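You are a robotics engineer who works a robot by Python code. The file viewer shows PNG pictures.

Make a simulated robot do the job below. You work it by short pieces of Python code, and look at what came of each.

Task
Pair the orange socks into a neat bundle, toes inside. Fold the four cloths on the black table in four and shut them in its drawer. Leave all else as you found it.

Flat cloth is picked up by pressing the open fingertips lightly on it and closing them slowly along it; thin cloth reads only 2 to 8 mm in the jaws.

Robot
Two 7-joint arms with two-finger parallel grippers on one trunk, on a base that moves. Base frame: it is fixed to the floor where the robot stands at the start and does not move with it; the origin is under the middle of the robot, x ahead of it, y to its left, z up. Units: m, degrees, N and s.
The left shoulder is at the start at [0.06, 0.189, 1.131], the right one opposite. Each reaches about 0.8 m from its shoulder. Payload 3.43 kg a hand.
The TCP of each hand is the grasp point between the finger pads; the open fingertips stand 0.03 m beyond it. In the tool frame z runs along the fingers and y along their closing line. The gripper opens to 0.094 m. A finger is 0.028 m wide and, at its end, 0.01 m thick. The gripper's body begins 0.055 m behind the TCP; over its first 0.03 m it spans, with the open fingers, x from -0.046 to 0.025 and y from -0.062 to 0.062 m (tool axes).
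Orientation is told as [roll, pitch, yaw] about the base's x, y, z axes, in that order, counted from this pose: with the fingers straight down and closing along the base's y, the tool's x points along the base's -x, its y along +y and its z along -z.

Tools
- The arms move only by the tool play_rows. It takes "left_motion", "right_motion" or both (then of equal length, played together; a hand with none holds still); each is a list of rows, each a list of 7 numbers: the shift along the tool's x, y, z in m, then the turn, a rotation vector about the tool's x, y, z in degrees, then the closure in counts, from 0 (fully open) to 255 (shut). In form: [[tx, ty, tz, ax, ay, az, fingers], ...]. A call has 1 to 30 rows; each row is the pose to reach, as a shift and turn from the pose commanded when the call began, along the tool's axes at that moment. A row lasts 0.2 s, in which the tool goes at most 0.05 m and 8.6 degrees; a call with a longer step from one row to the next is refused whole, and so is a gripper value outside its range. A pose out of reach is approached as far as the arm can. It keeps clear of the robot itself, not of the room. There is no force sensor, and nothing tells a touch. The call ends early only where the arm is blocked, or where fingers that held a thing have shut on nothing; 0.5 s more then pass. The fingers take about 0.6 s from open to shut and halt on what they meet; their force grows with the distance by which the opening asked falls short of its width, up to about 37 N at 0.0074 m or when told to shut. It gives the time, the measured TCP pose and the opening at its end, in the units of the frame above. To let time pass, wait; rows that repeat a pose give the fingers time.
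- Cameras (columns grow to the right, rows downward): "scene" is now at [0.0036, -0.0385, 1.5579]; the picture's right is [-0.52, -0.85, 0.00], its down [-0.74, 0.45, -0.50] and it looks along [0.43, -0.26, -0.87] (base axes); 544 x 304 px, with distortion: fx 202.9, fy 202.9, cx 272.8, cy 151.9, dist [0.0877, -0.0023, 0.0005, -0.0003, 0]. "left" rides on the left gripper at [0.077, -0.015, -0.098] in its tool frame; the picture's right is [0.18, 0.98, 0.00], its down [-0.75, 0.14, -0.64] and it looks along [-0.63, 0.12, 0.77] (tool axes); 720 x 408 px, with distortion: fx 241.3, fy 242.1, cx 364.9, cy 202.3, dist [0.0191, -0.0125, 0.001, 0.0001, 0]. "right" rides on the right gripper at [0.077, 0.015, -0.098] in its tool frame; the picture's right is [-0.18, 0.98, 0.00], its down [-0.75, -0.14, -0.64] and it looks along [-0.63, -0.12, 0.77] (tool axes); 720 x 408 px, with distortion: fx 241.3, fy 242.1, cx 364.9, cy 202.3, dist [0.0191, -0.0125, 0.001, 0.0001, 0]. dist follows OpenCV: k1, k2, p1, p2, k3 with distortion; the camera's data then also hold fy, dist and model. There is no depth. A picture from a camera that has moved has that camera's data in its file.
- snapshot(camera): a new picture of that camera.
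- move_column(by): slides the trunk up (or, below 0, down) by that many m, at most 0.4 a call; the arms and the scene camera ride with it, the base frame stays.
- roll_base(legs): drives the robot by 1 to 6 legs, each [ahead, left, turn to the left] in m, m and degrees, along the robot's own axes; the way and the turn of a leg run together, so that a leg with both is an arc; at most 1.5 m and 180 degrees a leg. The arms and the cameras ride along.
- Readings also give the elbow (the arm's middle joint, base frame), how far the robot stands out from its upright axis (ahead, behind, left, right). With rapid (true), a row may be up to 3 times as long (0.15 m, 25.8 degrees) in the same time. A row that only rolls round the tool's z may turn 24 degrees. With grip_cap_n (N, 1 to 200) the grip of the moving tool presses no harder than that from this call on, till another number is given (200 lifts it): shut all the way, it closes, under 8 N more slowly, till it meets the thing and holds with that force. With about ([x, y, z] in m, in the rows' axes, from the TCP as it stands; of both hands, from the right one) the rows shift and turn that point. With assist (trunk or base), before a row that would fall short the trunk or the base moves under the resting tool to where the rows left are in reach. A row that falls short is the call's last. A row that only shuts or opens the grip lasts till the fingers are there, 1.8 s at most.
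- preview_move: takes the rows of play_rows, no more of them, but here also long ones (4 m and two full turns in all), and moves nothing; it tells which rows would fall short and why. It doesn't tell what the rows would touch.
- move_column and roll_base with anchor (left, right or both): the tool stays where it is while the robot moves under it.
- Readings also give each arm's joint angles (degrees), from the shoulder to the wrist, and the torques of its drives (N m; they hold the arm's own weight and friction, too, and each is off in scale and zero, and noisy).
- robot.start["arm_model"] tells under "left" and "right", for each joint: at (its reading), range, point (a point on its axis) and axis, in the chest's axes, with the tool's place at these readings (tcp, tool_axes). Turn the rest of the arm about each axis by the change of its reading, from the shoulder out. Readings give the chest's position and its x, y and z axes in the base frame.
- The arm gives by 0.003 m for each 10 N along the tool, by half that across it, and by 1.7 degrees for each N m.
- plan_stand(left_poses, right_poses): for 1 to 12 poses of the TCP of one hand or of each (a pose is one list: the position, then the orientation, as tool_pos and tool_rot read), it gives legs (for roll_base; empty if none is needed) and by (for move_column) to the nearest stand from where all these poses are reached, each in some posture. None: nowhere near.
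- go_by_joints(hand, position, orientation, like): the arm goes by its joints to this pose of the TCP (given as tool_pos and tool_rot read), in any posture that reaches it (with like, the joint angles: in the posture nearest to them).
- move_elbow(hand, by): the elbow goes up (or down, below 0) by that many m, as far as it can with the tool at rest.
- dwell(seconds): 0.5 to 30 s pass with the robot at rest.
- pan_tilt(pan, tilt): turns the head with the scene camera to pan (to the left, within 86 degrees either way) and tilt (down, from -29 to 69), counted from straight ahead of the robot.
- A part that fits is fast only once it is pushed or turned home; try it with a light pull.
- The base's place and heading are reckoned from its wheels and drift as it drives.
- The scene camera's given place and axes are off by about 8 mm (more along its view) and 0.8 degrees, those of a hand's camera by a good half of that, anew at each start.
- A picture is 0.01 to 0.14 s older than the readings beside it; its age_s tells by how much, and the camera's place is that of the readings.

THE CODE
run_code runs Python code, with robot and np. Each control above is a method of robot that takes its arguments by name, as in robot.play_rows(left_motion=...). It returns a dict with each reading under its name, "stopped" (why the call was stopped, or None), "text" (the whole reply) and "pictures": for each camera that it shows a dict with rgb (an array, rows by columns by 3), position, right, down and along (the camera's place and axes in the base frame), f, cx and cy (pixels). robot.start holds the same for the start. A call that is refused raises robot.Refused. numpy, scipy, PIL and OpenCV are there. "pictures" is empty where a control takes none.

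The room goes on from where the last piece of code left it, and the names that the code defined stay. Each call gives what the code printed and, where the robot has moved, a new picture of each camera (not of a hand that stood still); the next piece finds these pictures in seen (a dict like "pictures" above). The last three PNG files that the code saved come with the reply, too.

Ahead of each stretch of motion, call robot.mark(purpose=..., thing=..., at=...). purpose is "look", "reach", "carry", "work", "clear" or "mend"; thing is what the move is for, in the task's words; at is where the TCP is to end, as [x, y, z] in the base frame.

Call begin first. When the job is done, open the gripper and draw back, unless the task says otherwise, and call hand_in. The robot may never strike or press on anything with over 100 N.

Request:
begin()

```text
The code runs in /workdir/runs/start0.
time: 0.0
left_tool_pos: [0.4079, 0.0919, 0.869]
left_tool_rot: [0.0, -0.4, 0.1]
left_opening: 0.0939
left_joint angles: [-15.6, 32.0, 26.3, 102.8, -0.3, 18.5, 16.0]
left_joint torques: [-0.46, -8.84, -6.24, -2.77, -0.14, 0.1, 0.07]
left_elbow: [0.2889, 0.125, 1.32]
right_tool_pos: [0.3293, -0.2543, 0.9645]
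right_tool_rot: [-0.2, -0.1, -0.3]
right_opening: 0.0939
right_joint angles: [13.4, 9.4, 21.6, 126.1, -0.6, 22.8, -12.6]
right_joint torques: [0.04, -7.73, -6.71, -2.34, -0.04, 0.06, -0.05]
right_elbow: [0.1932, -0.2212, 1.406]
trunk travel left (down, up): [-0.703, 0.287]
robot x, y, heading: [-0.0018, -0.002, -0.0]
stands out: [0.45, 0.23, 0.27, 0.31]
chest position: [0.0017, -0.0004, 1.1304]
chest axes: [[1.0, 0.0, -0.0014], [0.0, 1.0, 0.0005], [0.0014, -0.0005, 1.0]]
head pan, tilt: [-31.6, 59.9]
at 0 s; pictures: scene, right, left
```

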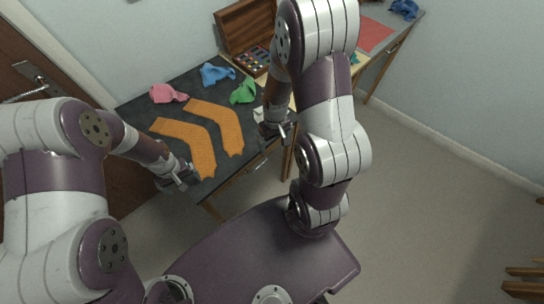

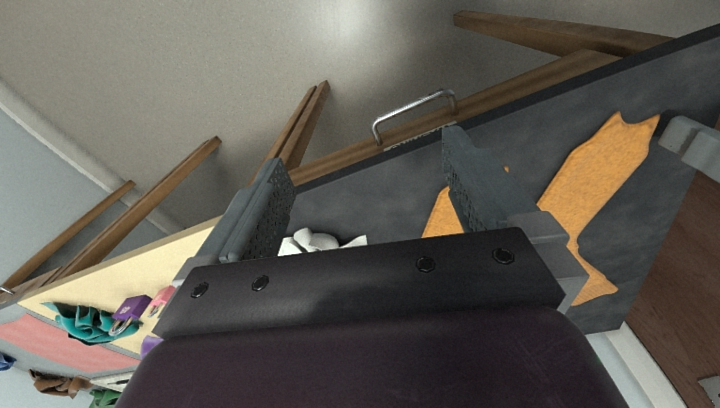

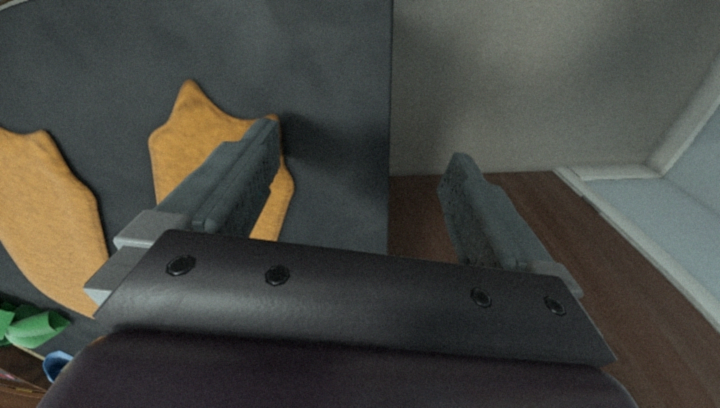

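```python
import numpy as np, cv2, os
from PIL import Image
s=robot.start
print(s.keys())
for k,v in s['pictures'].items():
    print(k,{a:b for a,b in v.items() if a!='rgb'})
print(s['arm_model'])
print(s['text'])
im=s['pictures']['scene']['rgb']
Image.fromarray(im).resize((1632,912),Image.LANCZOS).save('a.png')
print([m for m in dir(robot) if not m.startswith('_')])
```

```text
dict_keys(['stopped', 'text', 'time', 'left_tool_pos', 'left_tool_rot', 'left_opening', 'left_joint angles', 'left_joint torques', 'left_elbow', 'right_tool_pos', 'right_tool_rot', 'right_opening', 'right_joint angles', 'right_joint torques', 'right_elbow', 'trunk travel left (down, up)', 'robot x, y, heading', 'stands out', 'chest position', 'chest axes', 'head pan, tilt', 'pictures', 'arm_model'])
scene {'position': array([ 0.0036, -0.0385,  1.5579]), 'right': array([-5.242e-01, -8.516e-01,  3.000e-04]), 'down': array([-0.7374,  0.4537, -0.5004]), 'along': array([ 0.426 , -0.2625, -0.8658]), 'f': 202.9, 'cx': 272.8, 'cy': 151.9, 'fy': 202.9, 'dist': array([ 0.0877, -0.0023,  0.0005, -0.0003,  0.    ]), 'model': 'radial', 'age_s': 0.038}
right {'position': array([ 0.2515, -0.2396,  1.0629]), 'right': array([ 0.1887,  0.982 , -0.0043]), 'down': array([ 0.7526, -0.1418,  0.643 ]), 'along': array([ 0.6308, -0.1246, -0.7659]), 'f': 241.3, 'cx': 364.9, 'cy': 202.3, 'fy': 242.1, 'dist': array([ 0.0191, -0.0125,  0.001 ,  0.0001,  0.    ]), 'model': 'radial', 'age_s': 0.044}
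left {'position': array([0.33  , 0.0771, 0.9665]), 'right': array([-0.1868,  0.9824, -0.0019]), 'down': array([0.7495, 0.1438, 0.6462]), 'along': array([ 0.6351,  0.1193, -0.7632]), 'f': 241.3, 'cx': 364.9, 'cy': 202.3, 'fy': 242.1, 'dist': array([ 0.0191, -0.0125,  0.001 ,  0.0001,  0.    ]), 'model': 'radial', 'age_s': 0.037}
{'left': {'at': [-15.62, 31.97, 26.26, 102.8, -0.29, 18.52, 16.03], 'range': [[-129.0, 129.0], [-18.0, 155.0], [-26.0, 95.0], [2.0, 147.0], [-164.0, 164.0], [-115.0, 55.0], [-172.0, 172.0]], 'point': [[0.0585, 0.1894, -0.0996], [0.0584, 0.1894, 0.0004], [0.1392, 0.1668, 0.1352], [0.2867, 0.1256, 0.1895], [0.3455, 0.1092, 0.119], [0.4033, 0.093, -0.0548], [0.404, 0.0929, -0.1248]], 'axis': [[-0.0014, 0.0005, 1.0], [0.2692, 0.9631, -0.0001], [0.2692, 0.9631, -0.0001], [0.2692, 0.9631, -0.0001], [-0.3144, 0.088, 0.9452], [0.2738, 0.9618, 0.0015], [-0.0094, 0.0011, 1.0]], 'slides': [False, False, False, False, False, False, False], 'tcp': [0.4052, 0.0928, -0.2598], 'tool_axes': [[-1.0, -0.0023, -0.0094], [-0.0023, 1.0, -0.0011], [0.0094, -0.0011, -1.0]]}, 'right': {'at': [13.42, 9.35, 21.55, 126.07, -0.56, 22.82, -12.61], 'range': [[-129.0, 129.0], [-18.0, 155.0], [-26.0, 95.0], [2.0, 147.0], [-164.0, 164.0], [-115.0, 55.0], [-172.0, 172.0]], 'point': [[0.0585, -0.1883, -0.0994], [0.0584, -0.1883, 0.0006], [0.0833, -0.1942, 0.1573], [0.1914, -0.2199, 0.2758], [0.2554, -0.2352, 0.2099], [0.3257, -0.252, 0.0407], [0.326, -0.2524, -0.0293]], 'axis': [[0.0014, -0.0005, -1.0], [0.232, 0.9727, -0.0002], [0.232, 0.9727, -0.0002], [0.232, 0.9727, -0.0002], [0.3818, -0.0912, -0.9197], [0.2233, 0.9747, -0.004], [0.0041, -0.005, -1.0]], 'slides': [False, False, False, False, False, False, False], 'tcp': [0.3265, -0.253, -0.1643], 'tool_axes': [[-1.0, 0.0051, -0.0041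], [0.0051, 1.0, -0.005], [0.0041, -0.005, -1.0]]}}
time: 0.0
left_tool_pos: [0.4079, 0.0919, 0.869]
left_tool_rot: [0.0, -0.4, 0.1]
left_opening: 0.0939
left_joint angles: [-15.6, 32.0, 26.3, 102.8, -0.3, 18.5, 16.0]
left_joint torques: [-0.46, -8.84, -6.24, -2.77, -0.14, 0.1, 0.07]
left_elbow: [0.2889, 0.125, 1.32]
right_tool_pos: [0.3293, -0.2543, 0.9645]
right_tool_rot: [-0.2, -0.1, -0.3]
right_opening: 0.0939
right_joint angles: [13.4, 9.4, 21.6, 126.1, -0.6, 22.8, -12.6]
right_joint torques: [0.04, -7.73, -6.71, -2.34, -0.04, 0.06, -0.05]
right_elbow: [0.1932, -0.2212, 1.406]
trunk travel left (down, up): [-0.703, 0.287]
robot x, y, heading: [-0.0018, -0.002, -0.0]
stands out: [0.45, 0.23, 0.27, 0.31]
chest position: [0.0017, -0.0004, 1.1304]
chest axes: [[1.0, 0.0, -0.0014], [0.0, 1.0, 0.0005], [0.0014, -0.0005, 1.0]]
head pan, tilt: [-31.6, 59.9]
['Refused', 'start']
at 0 s; pictures: a.png
```

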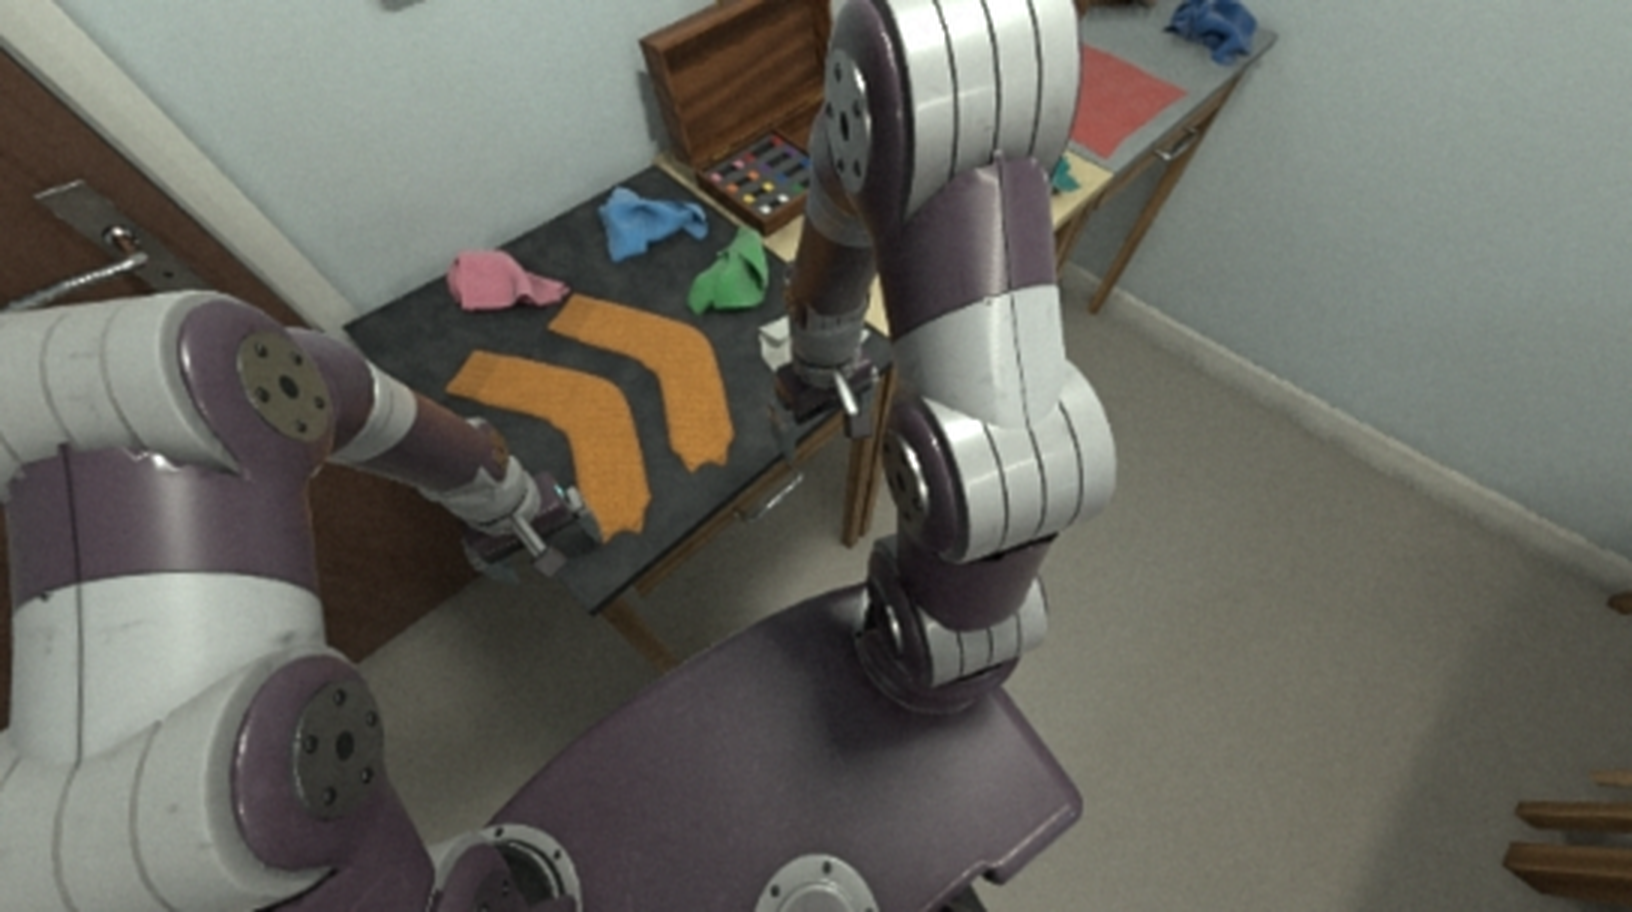

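```python
from scipy.spatial.transform import Rotation as Rot, Slerp
def Kd(c): return np.array([[c['f'],0,c['cx']],[0,c.get('fy',c['f']),c['cy']],[0,0,1.]]), np.array(c['dist'],float)
def Rc(c):
    R=np.stack([c['right'],c['down'],c['along']],1)
    u,_,vt=np.linalg.svd(R); return u@vt
def ray(c,u,v):
    K,d=Kd(c)
    p=cv2.undistortPointsIter(np.array([[[u,v]]],float),K,d,None,None,(3,100,1e-9))[0,0]
    r=Rc(c)@np.array([p[0],p[1],1.]); return np.array(c['position']),r/np.linalg.norm(r)
def onz(c,u,v,z):
    o,r=ray(c,u,v); return o+r*(z-o[2])/r[2]
def proj(c,P):
    P=np.atleast_2d(np.array(P,float)); K,d=Kd(c)
    Q=(P-c['position'])@Rc(c)
    x=Q[:,0]/Q[:,2]; y=Q[:,1]/Q[:,2]; r2=x*x+y*y
    k=1+d[0]*r2+d[1]*r2*r2+d[4]*r2**3
    xx=x*k+2*d[2]*x*y+d[3]*(r2+2*x*x); yy=y*k+d[2]*(r2+2*y*y)+2*d[3]*x*y
    uv=np.stack([K[0,0]*xx+K[0,2],K[1,1]*yy+K[1,2]],1)
    uv[(Q[:,2]<0.005)|(r2>5.0)]=-1e4
    return uv
def tri(*obs):
    A=np.zeros((3,3));b=np.zeros(3);rs=[]
    for c,u,v in obs:
        o,r=ray(c,u,v);M=np.eye(3)-np.outer(r,r);A+=M;b+=M@o;rs.append((o,M))
    p=np.linalg.solve(A,b); return p,[round(float(np.linalg.norm(M@(p-o))),4) for o,M in rs]
def crop(c,box,k,name):
    im=c['rgb'] if isinstance(c,dict) else c
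    x0,y0,x1,y1=box
    a=cv2.resize(im[y0:y1,x0:x1],None,fx=k,fy=k,interpolation=cv2.INTER_CUBIC)
    Image.fromarray(a).save(name)
P0=s['pictures']
crop(P0['scene'],(100,40,320,230),6,'a.png')
crop(P0['right'],(200,0,720,350),3,'b.png')
crop(P0['left'],(0,0,420,408),3,'c.png')
```

```text
at 0 s; pictures: a.png, b.png, c.png
```

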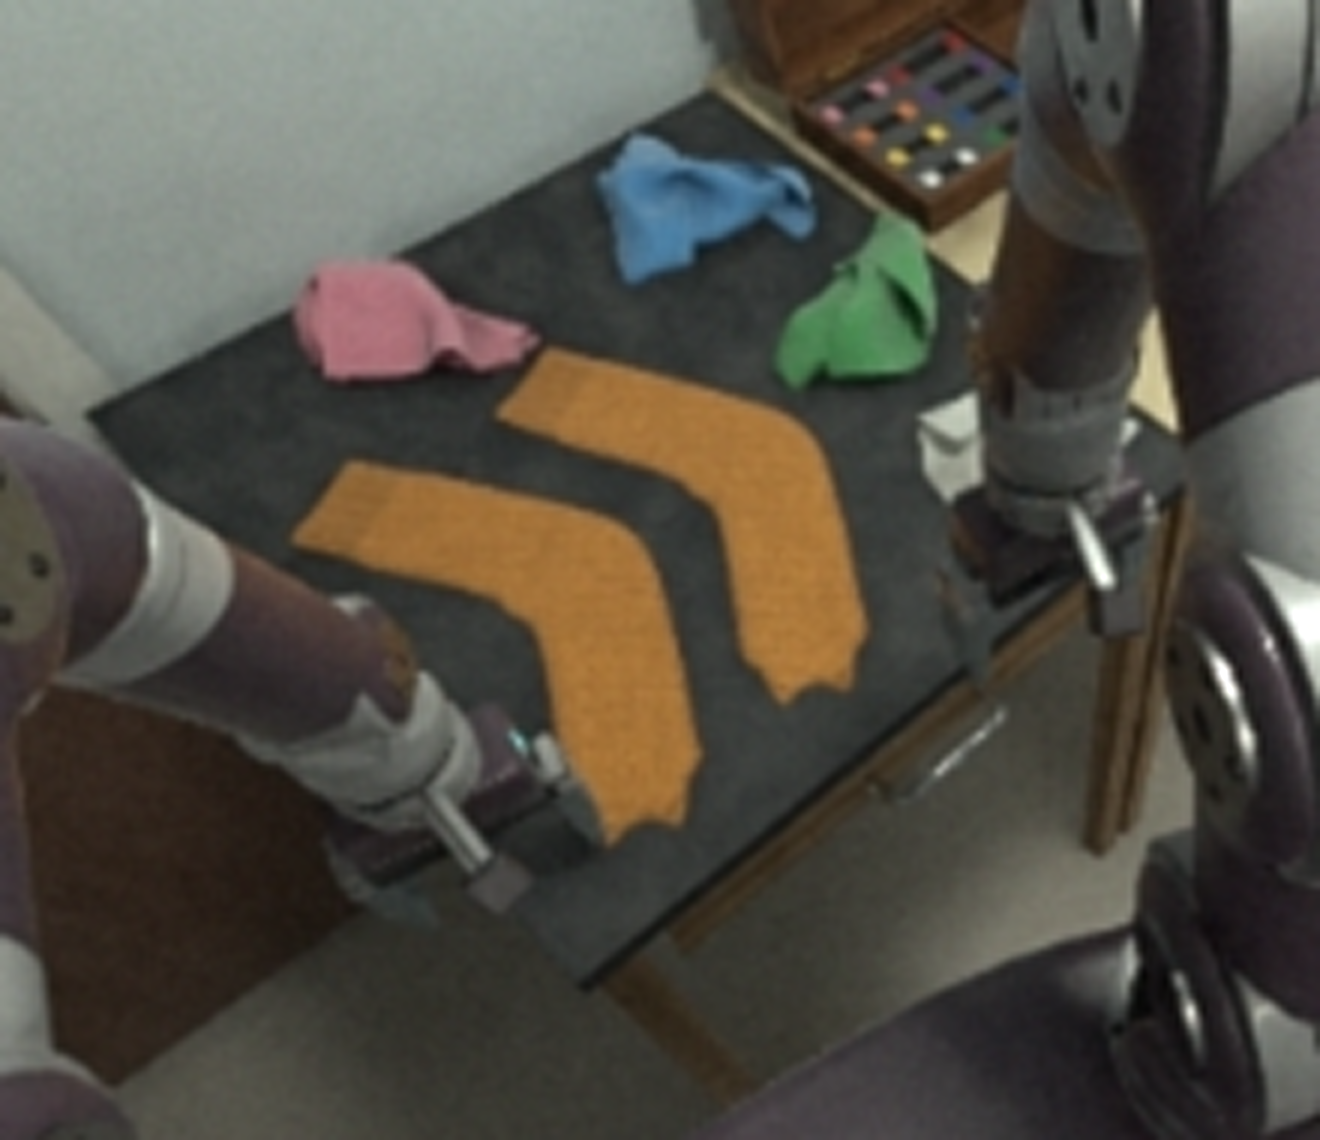

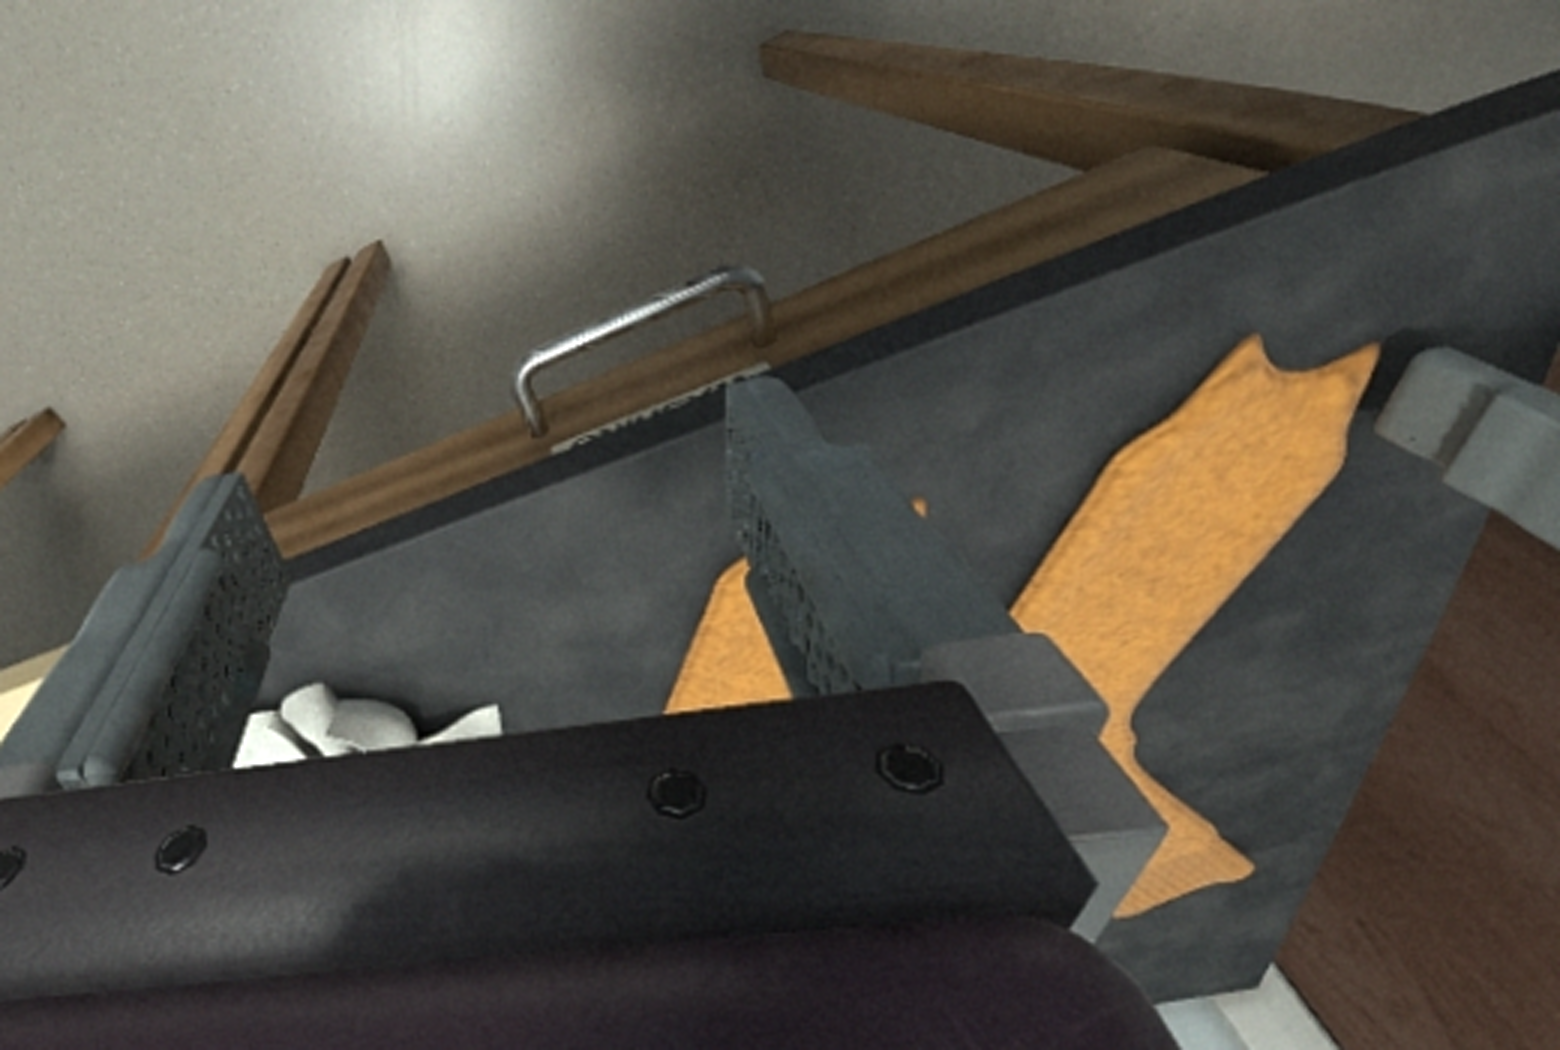

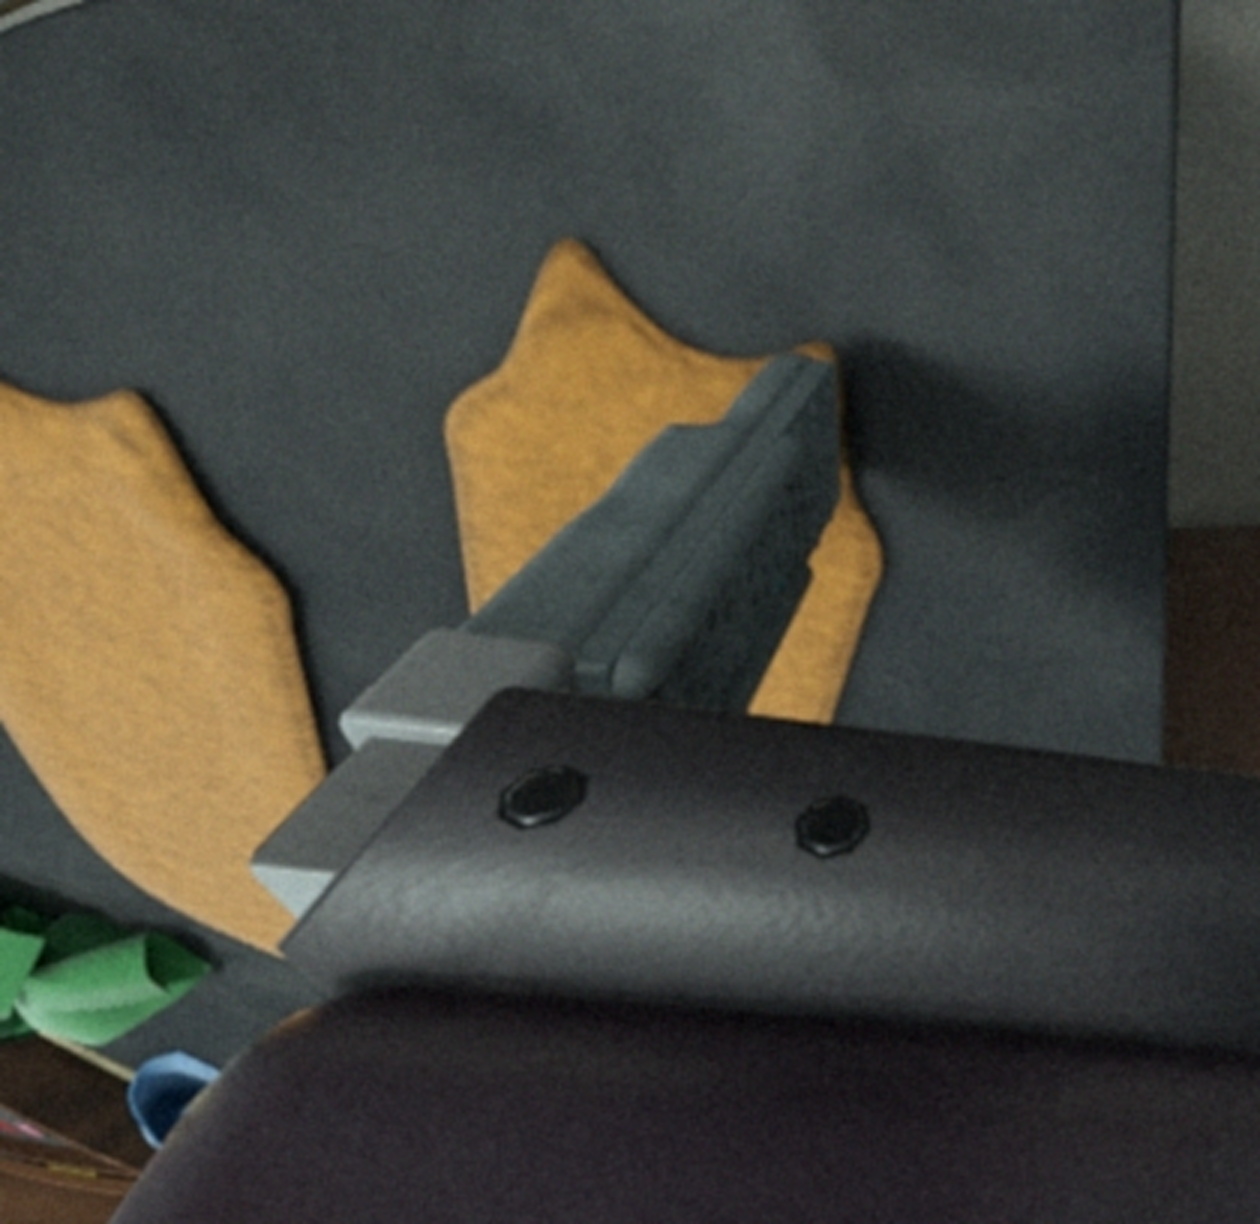

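```python
S,R_,L_=P0['scene'],P0['right'],P0['left']
def up(x0,y0,k,u,v): return (x0+(u+0.5)/k-0.5,y0+(v+0.5)/k-0.5)
print(tri((S,*up(100,40,6,683,826)),(R_,*up(200,0,3,1257,335)),(L_,*up(0,0,3,568,238))))
print(tri((R_,*up(200,0,3,1257,335)),(L_,*up(0,0,3,568,238))))
print(tri((S,*up(100,40,6,610,845)),(R_,*up(200,0,3,1380,343)),(L_,*up(0,0,3,828,345))))
print(tri((S,*up(100,40,6,292,542)),(R_,*up(200,0,3,1254,868))))
print('handle',tri((S,*up(100,40,6,893,797)),(R_,*up(200,0,3,750,275))))
print('handle',tri((S,*up(100,40,6,1003,712)),(R_,*up(200,0,3,525,370))))
print('corner',tri((S,*up(100,40,6,88,412)),(R_,*up(200,0,3,1258,987))))
def ortho(c,z,xr=(0.25,1.0),yr=(-0.65,0.25),res=0.001,grid=True):
    xs=np.arange(xr[1],xr[0],-res); ys=np.arange(yr[1],yr[0],-res)
    X,Y=np.meshgrid(xs,ys,indexing='ij')
    uv=proj(c,np.stack([X.ravel(),Y.ravel(),np.full(X.size,z)],1)).astype(np.float32)
    im=cv2.remap(c['rgb'],uv[:,0].reshape(X.shape),uv[:,1].reshape(X.shape),cv2.INTER_CUBIC)
    im=np.ascontiguousarray(im)
    if grid:
        g=0.05
        for x in np.arange(np.ceil(xr[0]/g)*g,xr[1],g):
            r=int(round((xr[1]-x)/res))
            for y in np.arange(np.ceil(yr[0]/g)*g,yr[1],g):
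                cc=int(round((yr[1]-y)/res)); cv2.drawMarker(im,(cc,r),(255,255,0),cv2.MARKER_CROSS,7,1)
            cv2.putText(im,'%.2f'%x,(2,r+4),0,0.45,(255,255,0),1)
        for y in np.arange(np.ceil(yr[0]/g)*g,yr[1],g):
            cc=int(round((yr[1]-y)/res)); cv2.putText(im,'%.2f'%y,(cc-18,12),0,0.4,(255,255,0),1)
    return im
def save(im,n): Image.fromarray(im).save(n)
```

```text
(array([ 0.38381615, -0.00917407,  0.82306286]), [0.0054, 0.0032, 0.0028])
(array([ 0.38178813, -0.01133528,  0.82165432]), [0.0001, 0.0001])
(array([0.39605385, 0.03533291, 0.8208189 ]), [0.0061, 0.0035, 0.0029])
(array([0.74199168, 0.13968298, 0.82048919]), [0.0007, 0.0007])
handle (array([ 0.3736158 , -0.14508835,  0.72074954]), [0.0082, 0.0082])
handle (array([ 0.39470737, -0.25136442,  0.72127673]), [0.0059, 0.0059])
corner (array([0.94242838, 0.23125387, 0.81567047]), [0.0006, 0.0006])
at 0 s; pictures: none, as the robot has not moved
```

```python
save(ortho(S,0.817,xr=(0.15,1.15),yr=(-0.8,0.4),res=0.001),'a.png')
for n,p in dict(FL=(587,988),BL=(88,412),BR=(712,88),FR=(1183,463)).items(): print(n,onz(S,*up(100,40,6,*p),0.817))
for p in [(1560,100),(290,583),(1258,987),(1555,375)]: print(onz(R_,*up(200,0,3,*p),0.817))
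for p in [(1178,0),(1162,760)]: print(onz(L_,*up(0,0,3,*p),0.817))
```

```text
FL [0.3248669  0.08338434 0.817     ]
BL [0.94151128 0.23053574 0.817     ]
BR [ 1.07220044 -0.33483774  0.817     ]
FR [ 0.47097612 -0.45774762  0.817     ]
[0.32331323 0.05695647 0.817     ]
[ 0.42386077 -0.36412676  0.817     ]
[0.93746085 0.22846043 0.817     ]
[0.41736444 0.10876817 0.817     ]
[0.32880913 0.08979262 0.817     ]
[0.51435259 0.13402026 0.817     ]
at 0 s; pictures: a.png
```

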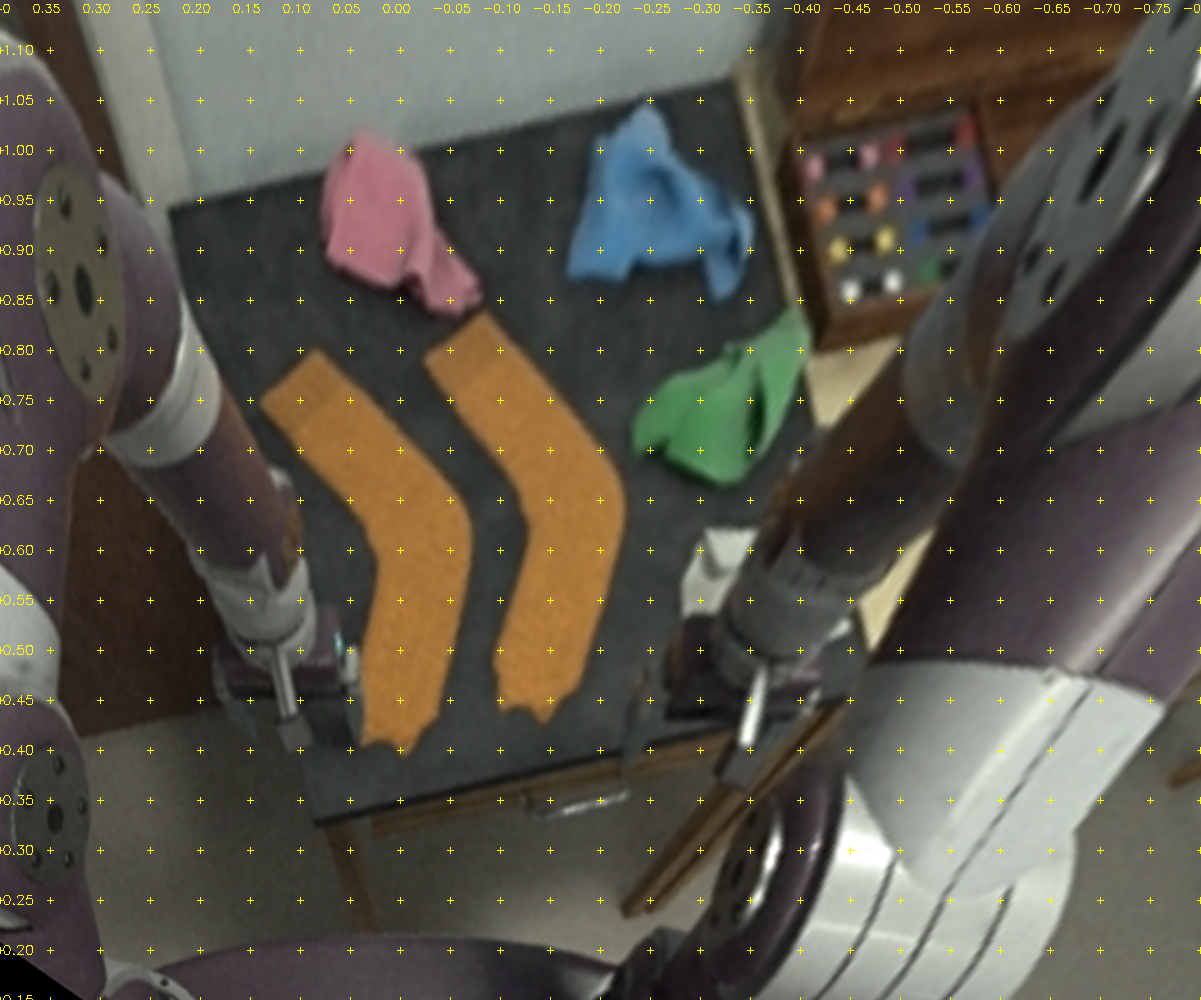

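```python
import time
from scipy.optimize import least_squares
R0=np.diag([-1.,1,-1])
def rpy2R(r): return Rot.from_euler('xyz',r,degrees=True).as_matrix()@R0
def R2rpy(R): return Rot.from_matrix(R@R0.T).as_euler('xyz',degrees=True)
AM=s['arm_model']
def fk(h,q):
    m=AM[h]; R=np.eye(3); t=np.zeros(3); pts=[]
    for i in range(7):
        a=np.array(m['axis'][i]); a=a/np.linalg.norm(a); p=np.array(m['point'][i])
        pts.append(R@p+t)
        Ri=Rot.from_rotvec(a*np.radians(q[i]-m['at'][i])).as_matrix()
        t=t+R@(p-Ri@p); R=R@Ri
    return R@np.array(m['tcp'])+t, R@np.array(m['tool_axes']).T, np.array(pts)
def ik(h,p,R,q0=None):
    m=AM[h]; lo,hi=np.array(m['range']).T
    q0=np.clip(np.array(m['at'] if q0 is None else q0,float),lo+1.1,hi-1.1)
    def f(q):
        pp,RR,_=fk(h,q)
        return np.r_[(pp-p)*100,Rot.from_matrix(RR@R.T).as_rotvec()*20,(q-q0)*0.0005]
    r=least_squares(f,q0,bounds=(lo+1,hi-1),max_nfev=60)
    return r.x,np.linalg.norm(r.fun[:3])/100,np.degrees(np.linalg.norm(r.fun[3:6])/20)
for pitch in (0,-15,-30):
  for dz in (0,-0.08):
    out=[]
    for x in np.arange(0.15,0.85,0.04):
        q,e,a=ik('left',np.array([x,0.19,0.845-1.13-dz]),rpy2R([0,pitch,0]))
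        if e<0.001 and a<0.3: out.append(round(x,2))
    print(pitch,dz,out[0],out[-1])
print(rpy2R([0,-30,0]))
# floor things
for p in [(505,285),(506,272),(540,200),(283,182),(366,103),(120,220),(540,190)]: print(p,onz(S,*p,0))
for p in [(552,170),(655,172),(390,176),(720,95)]: print(p,onz(L_,*p,0))
for p in [(455,20),(327,82),(218,138)]: print(p,onz(R_,*p,0))
print(robot.plan_stand(left_poses=[[0.76,0.09,0.845,0,0,0]],right_poses=[[0.44,0.0,0.845,0,0,0]])['text'])
print(robot.plan_stand(right_poses=[[0.97,-0.24,0.845,0,0,13]])['text'])
```

```text
0 0 0.15 0.59
0 -0.08 0.19 0.59
-15 0 0.15 0.67
-15 -0.08 0.23 0.67
-30 0 0.15 0.71
-30 -0.08 0.27 0.75
[[-0.8660254  0.         0.5      ]
 [ 0.         1.         0.       ]
 [-0.5        0.        -0.8660254]]
(505, 285) [-0.72670713 -1.20644226  0.        ]
(506, 272) [-6.93966085e-01 -1.27907070e+00 -2.22044605e-16]
(540, 200) [-0.55170111 -1.91301245  0.        ]
(283, 182) [ 0.48525312 -0.43315464  0.        ]
(366, 103) [ 0.76285698 -1.6064326   0.        ]
(120, 220) [8.63476636e-01 7.06765740e-01 2.22044605e-16]
(540, 190) [-0.51253165 -1.99065771  0.        ]
(552, 170) [0.77478274 1.05036836 0.        ]
(655, 172) [0.69054192 1.53800191 0.        ]
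(390, 176) [0.94944037 0.31576003 0.        ]
(720, 95) [3.35481142e-01 1.48219556e+00 1.11022302e-16]
(455, 20) [0.36796417 0.05492265 0.        ]
(327, 82) [ 0.47536985 -0.44366344  0.        ]
(218, 138) [ 0.61289204 -1.01597716  0.        ]
legs: [[0.525, 0.3, 0.0], [0.0, 0.0, -15.0]]
by: 0.1
legs: [[0.375, -0.225, 0.0], [0.0, 0.0, 30.0]]
by: 0.0
at 0 s; pictures: scene
```

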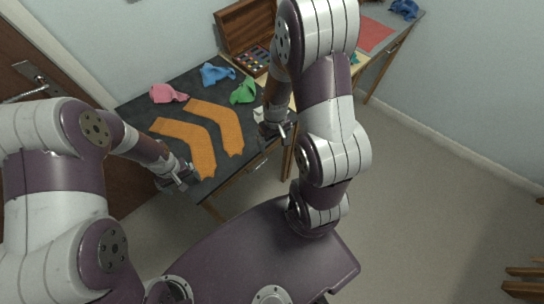

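```python
class St: pass
G=St()
G.T=[0.383,-0.194,13.4]   # table frame: origin at front edge centre
G.last=s; G.zt=0.817
def Rz(d): return Rot.from_euler('z',d,degrees=True).as_matrix()
def t2b(p): return Rz(G.T[2])@np.array(p,float)+np.array([G.T[0],G.T[1],0])
def b2t(p): return Rz(-G.T[2])@(np.array(p,float)-np.array([G.T[0],G.T[1],0]))
def camT(c):
    d=dict(c); d['position']=b2t(c['position'])
    for k in ('right','down','along'): d[k]=Rz(-G.T[2])@np.array(c[k])
    return d
def sync(r,hands=('left','right')):
    for h in hands:
        G.cmd[h]=(np.array(r[h+'_tool_pos'],float),rpy2R(r[h+'_tool_rot']))
G.cmd={}; sync(s); G.grip={'left':0.094,'right':0.094}
def cnt(w): return float(np.clip(255*(1-w/0.094),0,255))
def ori(yaw,pitch=0,roll=0):
    # table frame; pitch>0 leans the fingers forward (along yaw); roll>0 leans the fingers to the left
    return Rz(yaw)@Rot.from_euler('y',-pitch,degrees=True).as_matrix()@Rot.from_euler('x',roll,degrees=True).as_matrix()@R0
def curT(h):
    p,R=G.cmd[h]; return b2t(p),Rz(-G.T[2])@R
def rep(r):
    G.last=r
    if r['stopped']: print('STOPPED',r['stopped'])
    for h in ('left','right'):
        p=np.array(r[h+'_tool_pos']);R=rpy2R(r[h+'_tool_rot'])
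        tip=b2t(p+0.03*R[:,2])
        e=b2t(p)-b2t(G.cmd[h][0]); ea=np.degrees(Rot.from_matrix(R@G.cmd[h][1].T).magnitude())
        print(h,'tip',tip.round(4),'rpyT',R2rpy(Rz(-G.T[2])@R).round(1),'open',r[h+'_opening'],'err',(e*1000).round(1),round(ea,1),'q',r[h+'_joint angles'])
    print('t',r['time'],'chest z',r['chest position'][2])
def W(tip=None,R=None,g=None,n=None,v=0.04): return dict(tip=tip,R=R,g=g,n=n,v=v)
def expand(h,wps):
    # waypoints are for the finger TIP centre, in the table frame
    p,R=curT(h); tip=p+0.03*R[:,2]; g=G.grip[h]; out=[]
    for w in wps:
        t1=tip if w['tip'] is None else np.array(w['tip'],float); R1=R if w['R'] is None else w['R']; g1=g if w['g'] is None else w['g']
        rv=Rot.from_matrix(R1@R.T).as_rotvec(); ang=np.degrees(np.linalg.norm(rv))
        n=max(1,int(np.ceil(np.linalg.norm(t1-tip)/w['v']-1e-6)),int(np.ceil(ang/8.0)),w['n'] or 1)
        for i in range(1,n+1):
            a=i/n; Ri=Rot.from_rotvec(rv*a).as_matrix()@R
            out.append((tip+(t1-tip)*a,Ri,g+(g1-g)*a))
        tip,R,g=t1,R1,g1
    return out
def nrows(h,w0,w):
    pass
def plan2(L,Rr):
    # synchronised waypoint lists of equal length
    st={}
    for h in ('left','right'):
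        p,R=curT(h); st[h]=[p+0.03*R[:,2],R]
    for a,b in zip(L,Rr):
        n=1
        for h,w in (('left',a),('right',b)):
            t1=st[h][0] if w['tip'] is None else np.array(w['tip'],float); R1=st[h][1] if w['R'] is None else w['R']
            ang=np.degrees(Rot.from_matrix(R1@st[h][1].T).magnitude())
            n=max(n,int(np.ceil(np.linalg.norm(t1-st[h][0])/w['v']-1e-6)),int(np.ceil(ang/8.0)),w['n'] or 1); st[h]=[t1,R1]
        a['n']=b['n']=n
def torows(h,seq):
    p0,Rc0=G.cmd[h]; rows=[]
    for tip,R,g in seq:
        p=t2b(tip-0.03*R[:,2]); Rb=Rz(G.T[2])@R
        rows.append([*map(float,Rc0.T@(p-p0)),*map(float,np.degrees(Rot.from_matrix(Rc0.T@Rb).as_rotvec())),int(round(cnt(g)))])
    return rows
def move(left=None,right=None,preview=False,quiet=False,**kw):
    if left and right and len(left)==len(right): plan2(left,right)
    seq={h:expand(h,w) for h,w in (('left',left),('right',right)) if w}
    N=max(len(v) for v in seq.values())
    for h in seq: seq[h]+= [seq[h][-1]]*(N-len(seq[h]))
    if preview:
        idx=np.unique(np.linspace(0,N-1,min(N,30)).round().astype(int))
        r=robot.preview_move(**{h+'_motion':torows(h,[seq[h][i] for i in idx]) for h in seq}); print('preview',N,r['text'][:700]); return r
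    k=int(np.ceil(N/30)); m=int(np.ceil(N/k))
    for i in range(0,N,m):
        r=robot.play_rows(**{h+'_motion':torows(h,seq[h][i:i+m]) for h in seq},**kw)
        for h in seq:
            tip,R,g=seq[h][i:i+m][-1]; G.cmd[h]=(t2b(tip-0.03*R[:,2]),Rz(G.T[2])@R); G.grip[h]=g
        bad=r['stopped'] or any(np.linalg.norm(np.array(r[h+'_tool_pos'])-G.cmd[h][0])>0.012 for h in seq)
        if bad:
            rep(r); print(r['text']); sync(r,seq.keys()); raise RuntimeError('move fell short')
    G.last=r
    if not quiet: rep(r)
    return r
def mark(purpose,thing,tip): robot.mark(purpose=purpose,thing=thing,at=[float(x) for x in t2b(np.array(tip,float)+[0,0,0.03])])
def snap(c): return camT(robot.snapshot(camera=c)['pictures'][c])
def baseT():
    x,y,hd=G.last['robot x, y, heading']; p=b2t([x,y,0]); return np.array([p[0],p[1],hd-G.T[2]])
print(baseT())
robot.mark(purpose='look',thing='floor left of the black table',at=list(s['left_tool_pos']))
r=robot.pan_tilt(pan=75,tilt=48); G.last=r
print(r['pictures'].keys())
c=snap('scene'); save(cv2.resize(c['rgb'],None,fx=2,fy=2,interpolation=cv2.INTER_CUBIC),'a.png')
```

```text
[ -0.32982856   0.27594956 -13.4       ]
dict_keys([])
at 2 s; pictures: scene, a.png
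```

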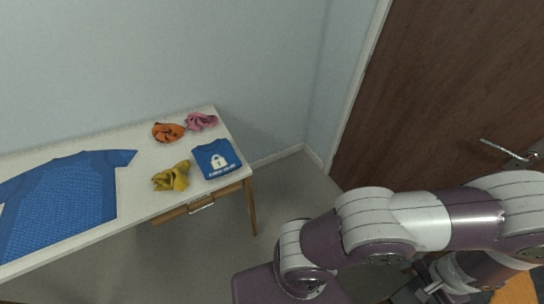

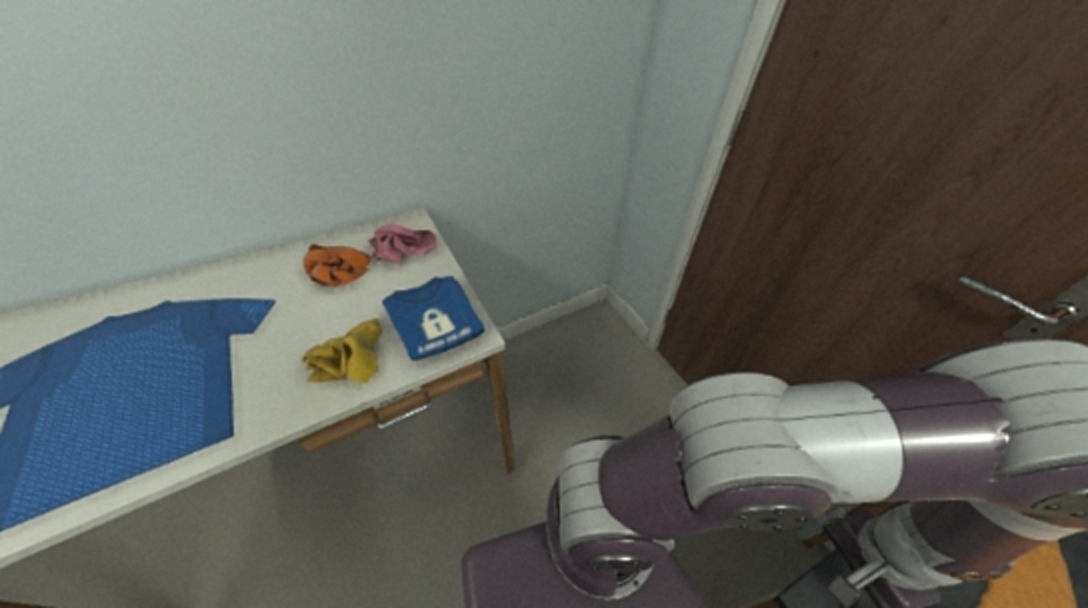

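```python
for z in (0.75,0.82):
    print(z,[onz(c,*p,z).round(3) for p in [(252,173),(0,283),(213,104)]])
print('leg',onz(c,255,235,0),'corner',onz(c,303,144,0),'door',onz(c,329,174,0))
for z in (1.0,1.05): print('handle',onz(c,481,140,z),onz(c,522,158,z))
print('handle tri',tri((c,525,156),(camT(S),44,86)))
```

```text
0.75 [array([-0.147,  0.945,  0.75 ]), array([-1.016,  0.943,  0.75 ]), array([-0.137,  1.605,  0.75 ])]
0.82 [array([-0.164,  0.896,  0.82 ]), array([-0.959,  0.894,  0.82 ]), array([-0.154,  1.5  ,  0.82 ])]
leg [-0.18752103  0.93737025  0.        ] corner [0.67563581 1.56008221 0.        ] door [0.66590759 1.11397633 0.        ]
handle [0.61244135 0.50357891 1.        ] [0.62757291 0.39605095 1.        ]
handle [0.5292956  0.49157211 1.05      ] [0.54311022 0.39340255 1.05      ]
handle tri (array([0.72393892, 0.39898539, 0.95538305]), [0.001, 0.001])
at 2 s; pictures: none, as the robot has not moved
```

```python
def twist(cur,tgt):
    d=(Rz(-cur[2])@np.array([tgt[0]-cur[0],tgt[1]-cur[1],0]))
    th=tgt[2]-cur[2]
    if abs(th)>1e-3:
        hh=np.radians(th)/2; d=Rz(-th/2)@d*hh/np.sin(hh)
    return [float(d[0]),float(d[1]),float(th)]
def drive(*tg,**kw):
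    cur=baseT(); legs=[]
    for t in tg: legs.append(twist(cur,t)); cur=np.array(t,float)
    r=robot.roll_base(legs=legs,**kw); sync(r); rep(r); print('base',baseT().round(3),'stands out',r['stands out']); return r
def rob2T(x,y,z):
    b=baseT(); p=Rz(b[2])@np.array([x,y,0]); return np.array([b[0]+p[0],b[1]+p[1],z])
mark('reach','orange socks',[0.45,0.2,0.98])
hd=baseT()[2]
move(left=[W(rob2T(0.40,0.11,0.90),ori(hd)),W(rob2T(0.35,0.23,0.98),ori(hd))],right=[W(rob2T(0.335,-0.24,0.95),ori(hd)),W(rob2T(0.35,-0.20,0.98),ori(hd))])
r=robot.pan_tilt(pan=0,tilt=62)
r=drive([-0.33,0.56,-90])
```

```text
left tip [0.0625 0.4201 0.9814] rpyT [ -0.1  -0.1 -13.3] open 0.0939 err [-1.5  1.6  1.4] 0.2 q [8.1, 3.7, 20.1, 121.8, 0.1, 34.3, -8.1]
right tip [-0.0368  0.002   0.9807] rpyT [ -0.2   0.  -13.4] open 0.0939 err [-1.1  1.8  0.7] 0.2 q [2.2, 5.6, 16.6, 124.3, -0.3, 33.5, -1.9]
t 4.6 chest z 1.1302
left tip [-0.11    0.2042  0.9812] rpyT [  0.   -0.1 -92.1] open 0.0939 err [0. 0. 0.] 0.0 q [8.1, 3.7, 20.1, 121.8, 0.1, 34.3, -8.0]
right tip [-0.5389  0.2205  0.9804] rpyT [ -0.2   0.  -92.2] open 0.0939 err [0. 0. 0.] 0.0 q [2.2, 5.6, 16.6, 124.3, -0.3, 33.5, -2.0]
t 10.3 chest z 1.1305
base [ -0.325   0.561 -92.5  ] stands out [0.39, 0.23, 0.29, 0.26]
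at 10 s; pictures: scene, right, left
```

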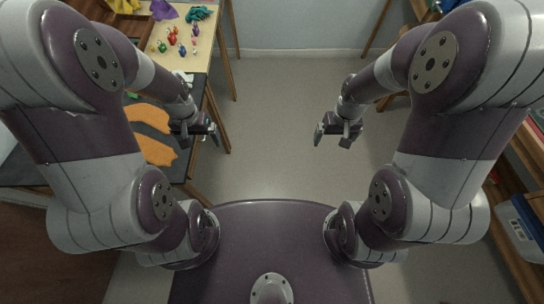

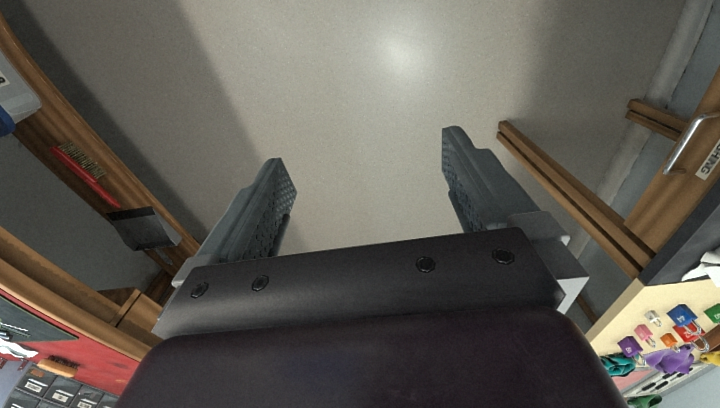

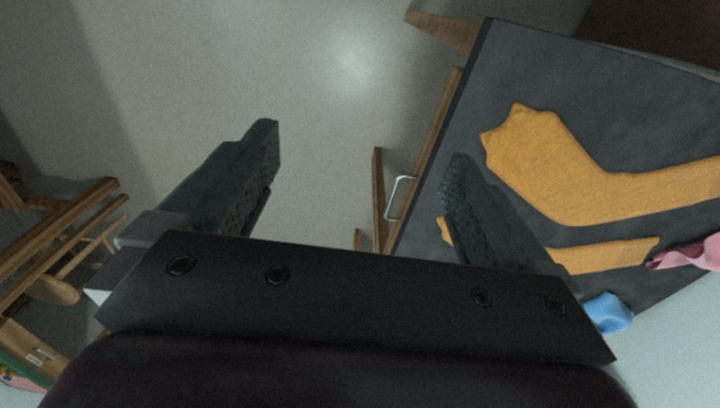

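```python
cs,cl,cr=[camT(seen[k]) for k in ('scene','left','right')]
print('FL',onz(cl,493,18,0.817),onz(cl,719,78,0.817),onz(cl,395,255,0.817))
print('handle',tri((cl,398,177),(cr,702,116)),tri((cl,386,217),(cr,667,168)))
print('FR',onz(cr,648,286,0.817))
crop(cr,(600,60,720,300),4,'a.png')
save(ortho(cl,0.817,xr=(-0.1,0.7),yr=(-0.35,0.35)),'b.png')
```

```text
FL [0.00133644 0.28519688 0.817     ] [0.28130801 0.28023682 0.817     ] [-0.00874598 -0.08314962  0.817     ]
handle (array([-0.02146375,  0.0368648 ,  0.72376236]), [0.0029, 0.0029]) (array([-0.02247835, -0.0688396 ,  0.72088448]), [0.0051, 0.0051])
FR [-0.02322467 -0.31033441  0.817     ]
at 10 s; pictures: a.png, b.png
```

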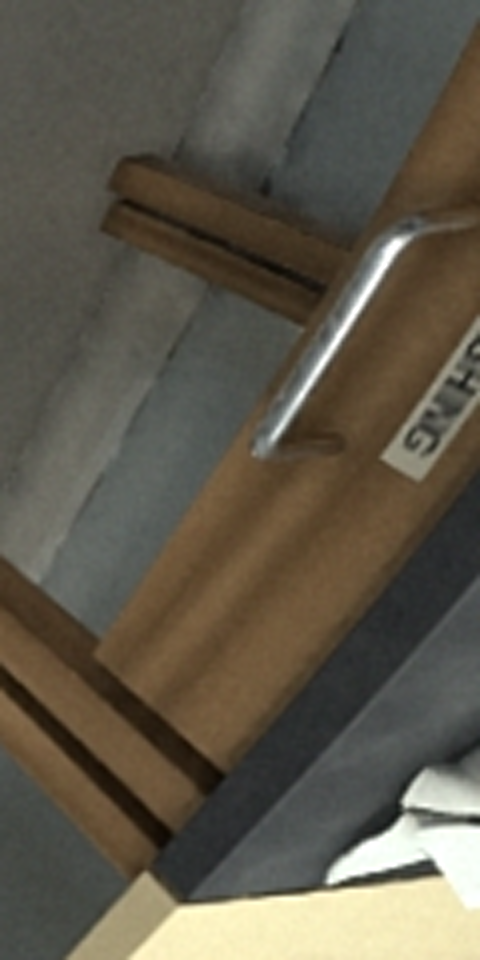

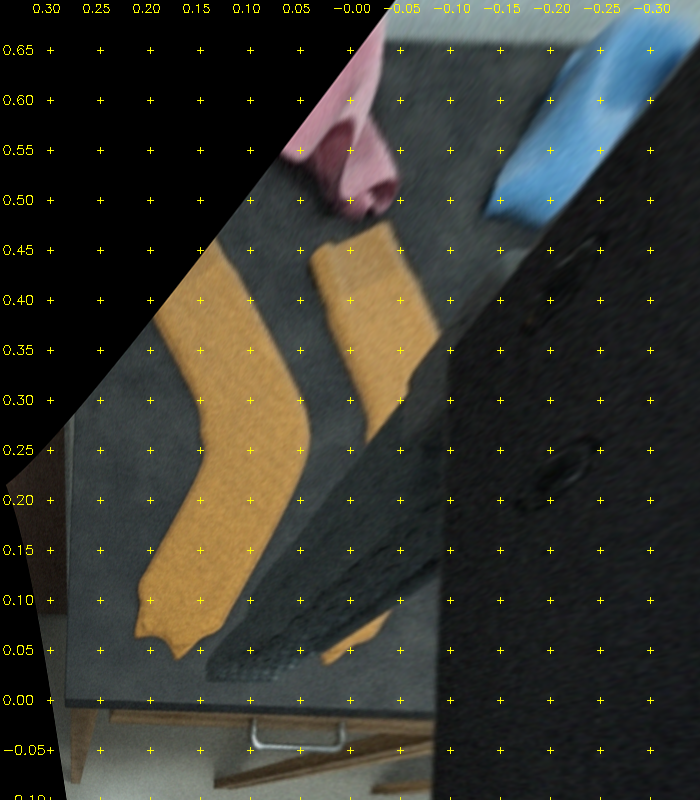

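```python
mark('reach','orange socks',[0.45,0.2,0.98])
r=drive([0.235,0.55,-91])
def look(names=('scene',),xr=(-0.08,0.72),yr=(-0.36,0.36),res=0.0008,z=None):
    out={}
    for n,f in zip(names,'abc'):
        out[n]=snap(n); save(ortho(out[n],G.zt if z is None else z,xr=xr,yr=yr,res=res),f+'.png')
    return out
C=look(('scene','left','right'))
```

```text
left tip [0.4818 0.196  0.9812] rpyT [ -0.1  -0.1 -90.7] open 0.0939 err [0. 0. 0.] 0.0 q [8.1, 3.7, 20.1, 121.8, 0.1, 34.3, -8.1]
right tip [0.0522 0.2016 0.9805] rpyT [ -0.2   0.  -90.8] open 0.0939 err [0. 0. 0.] 0.0 q [2.2, 5.6, 16.6, 124.3, -0.3, 33.5, -1.9]
t 13.9 chest z 1.1303
base [  0.257   0.545 -91.2  ] stands out [0.39, 0.23, 0.29, 0.26]
at 14 s; pictures: scene, right, left, a.png, b.png, c.png
```

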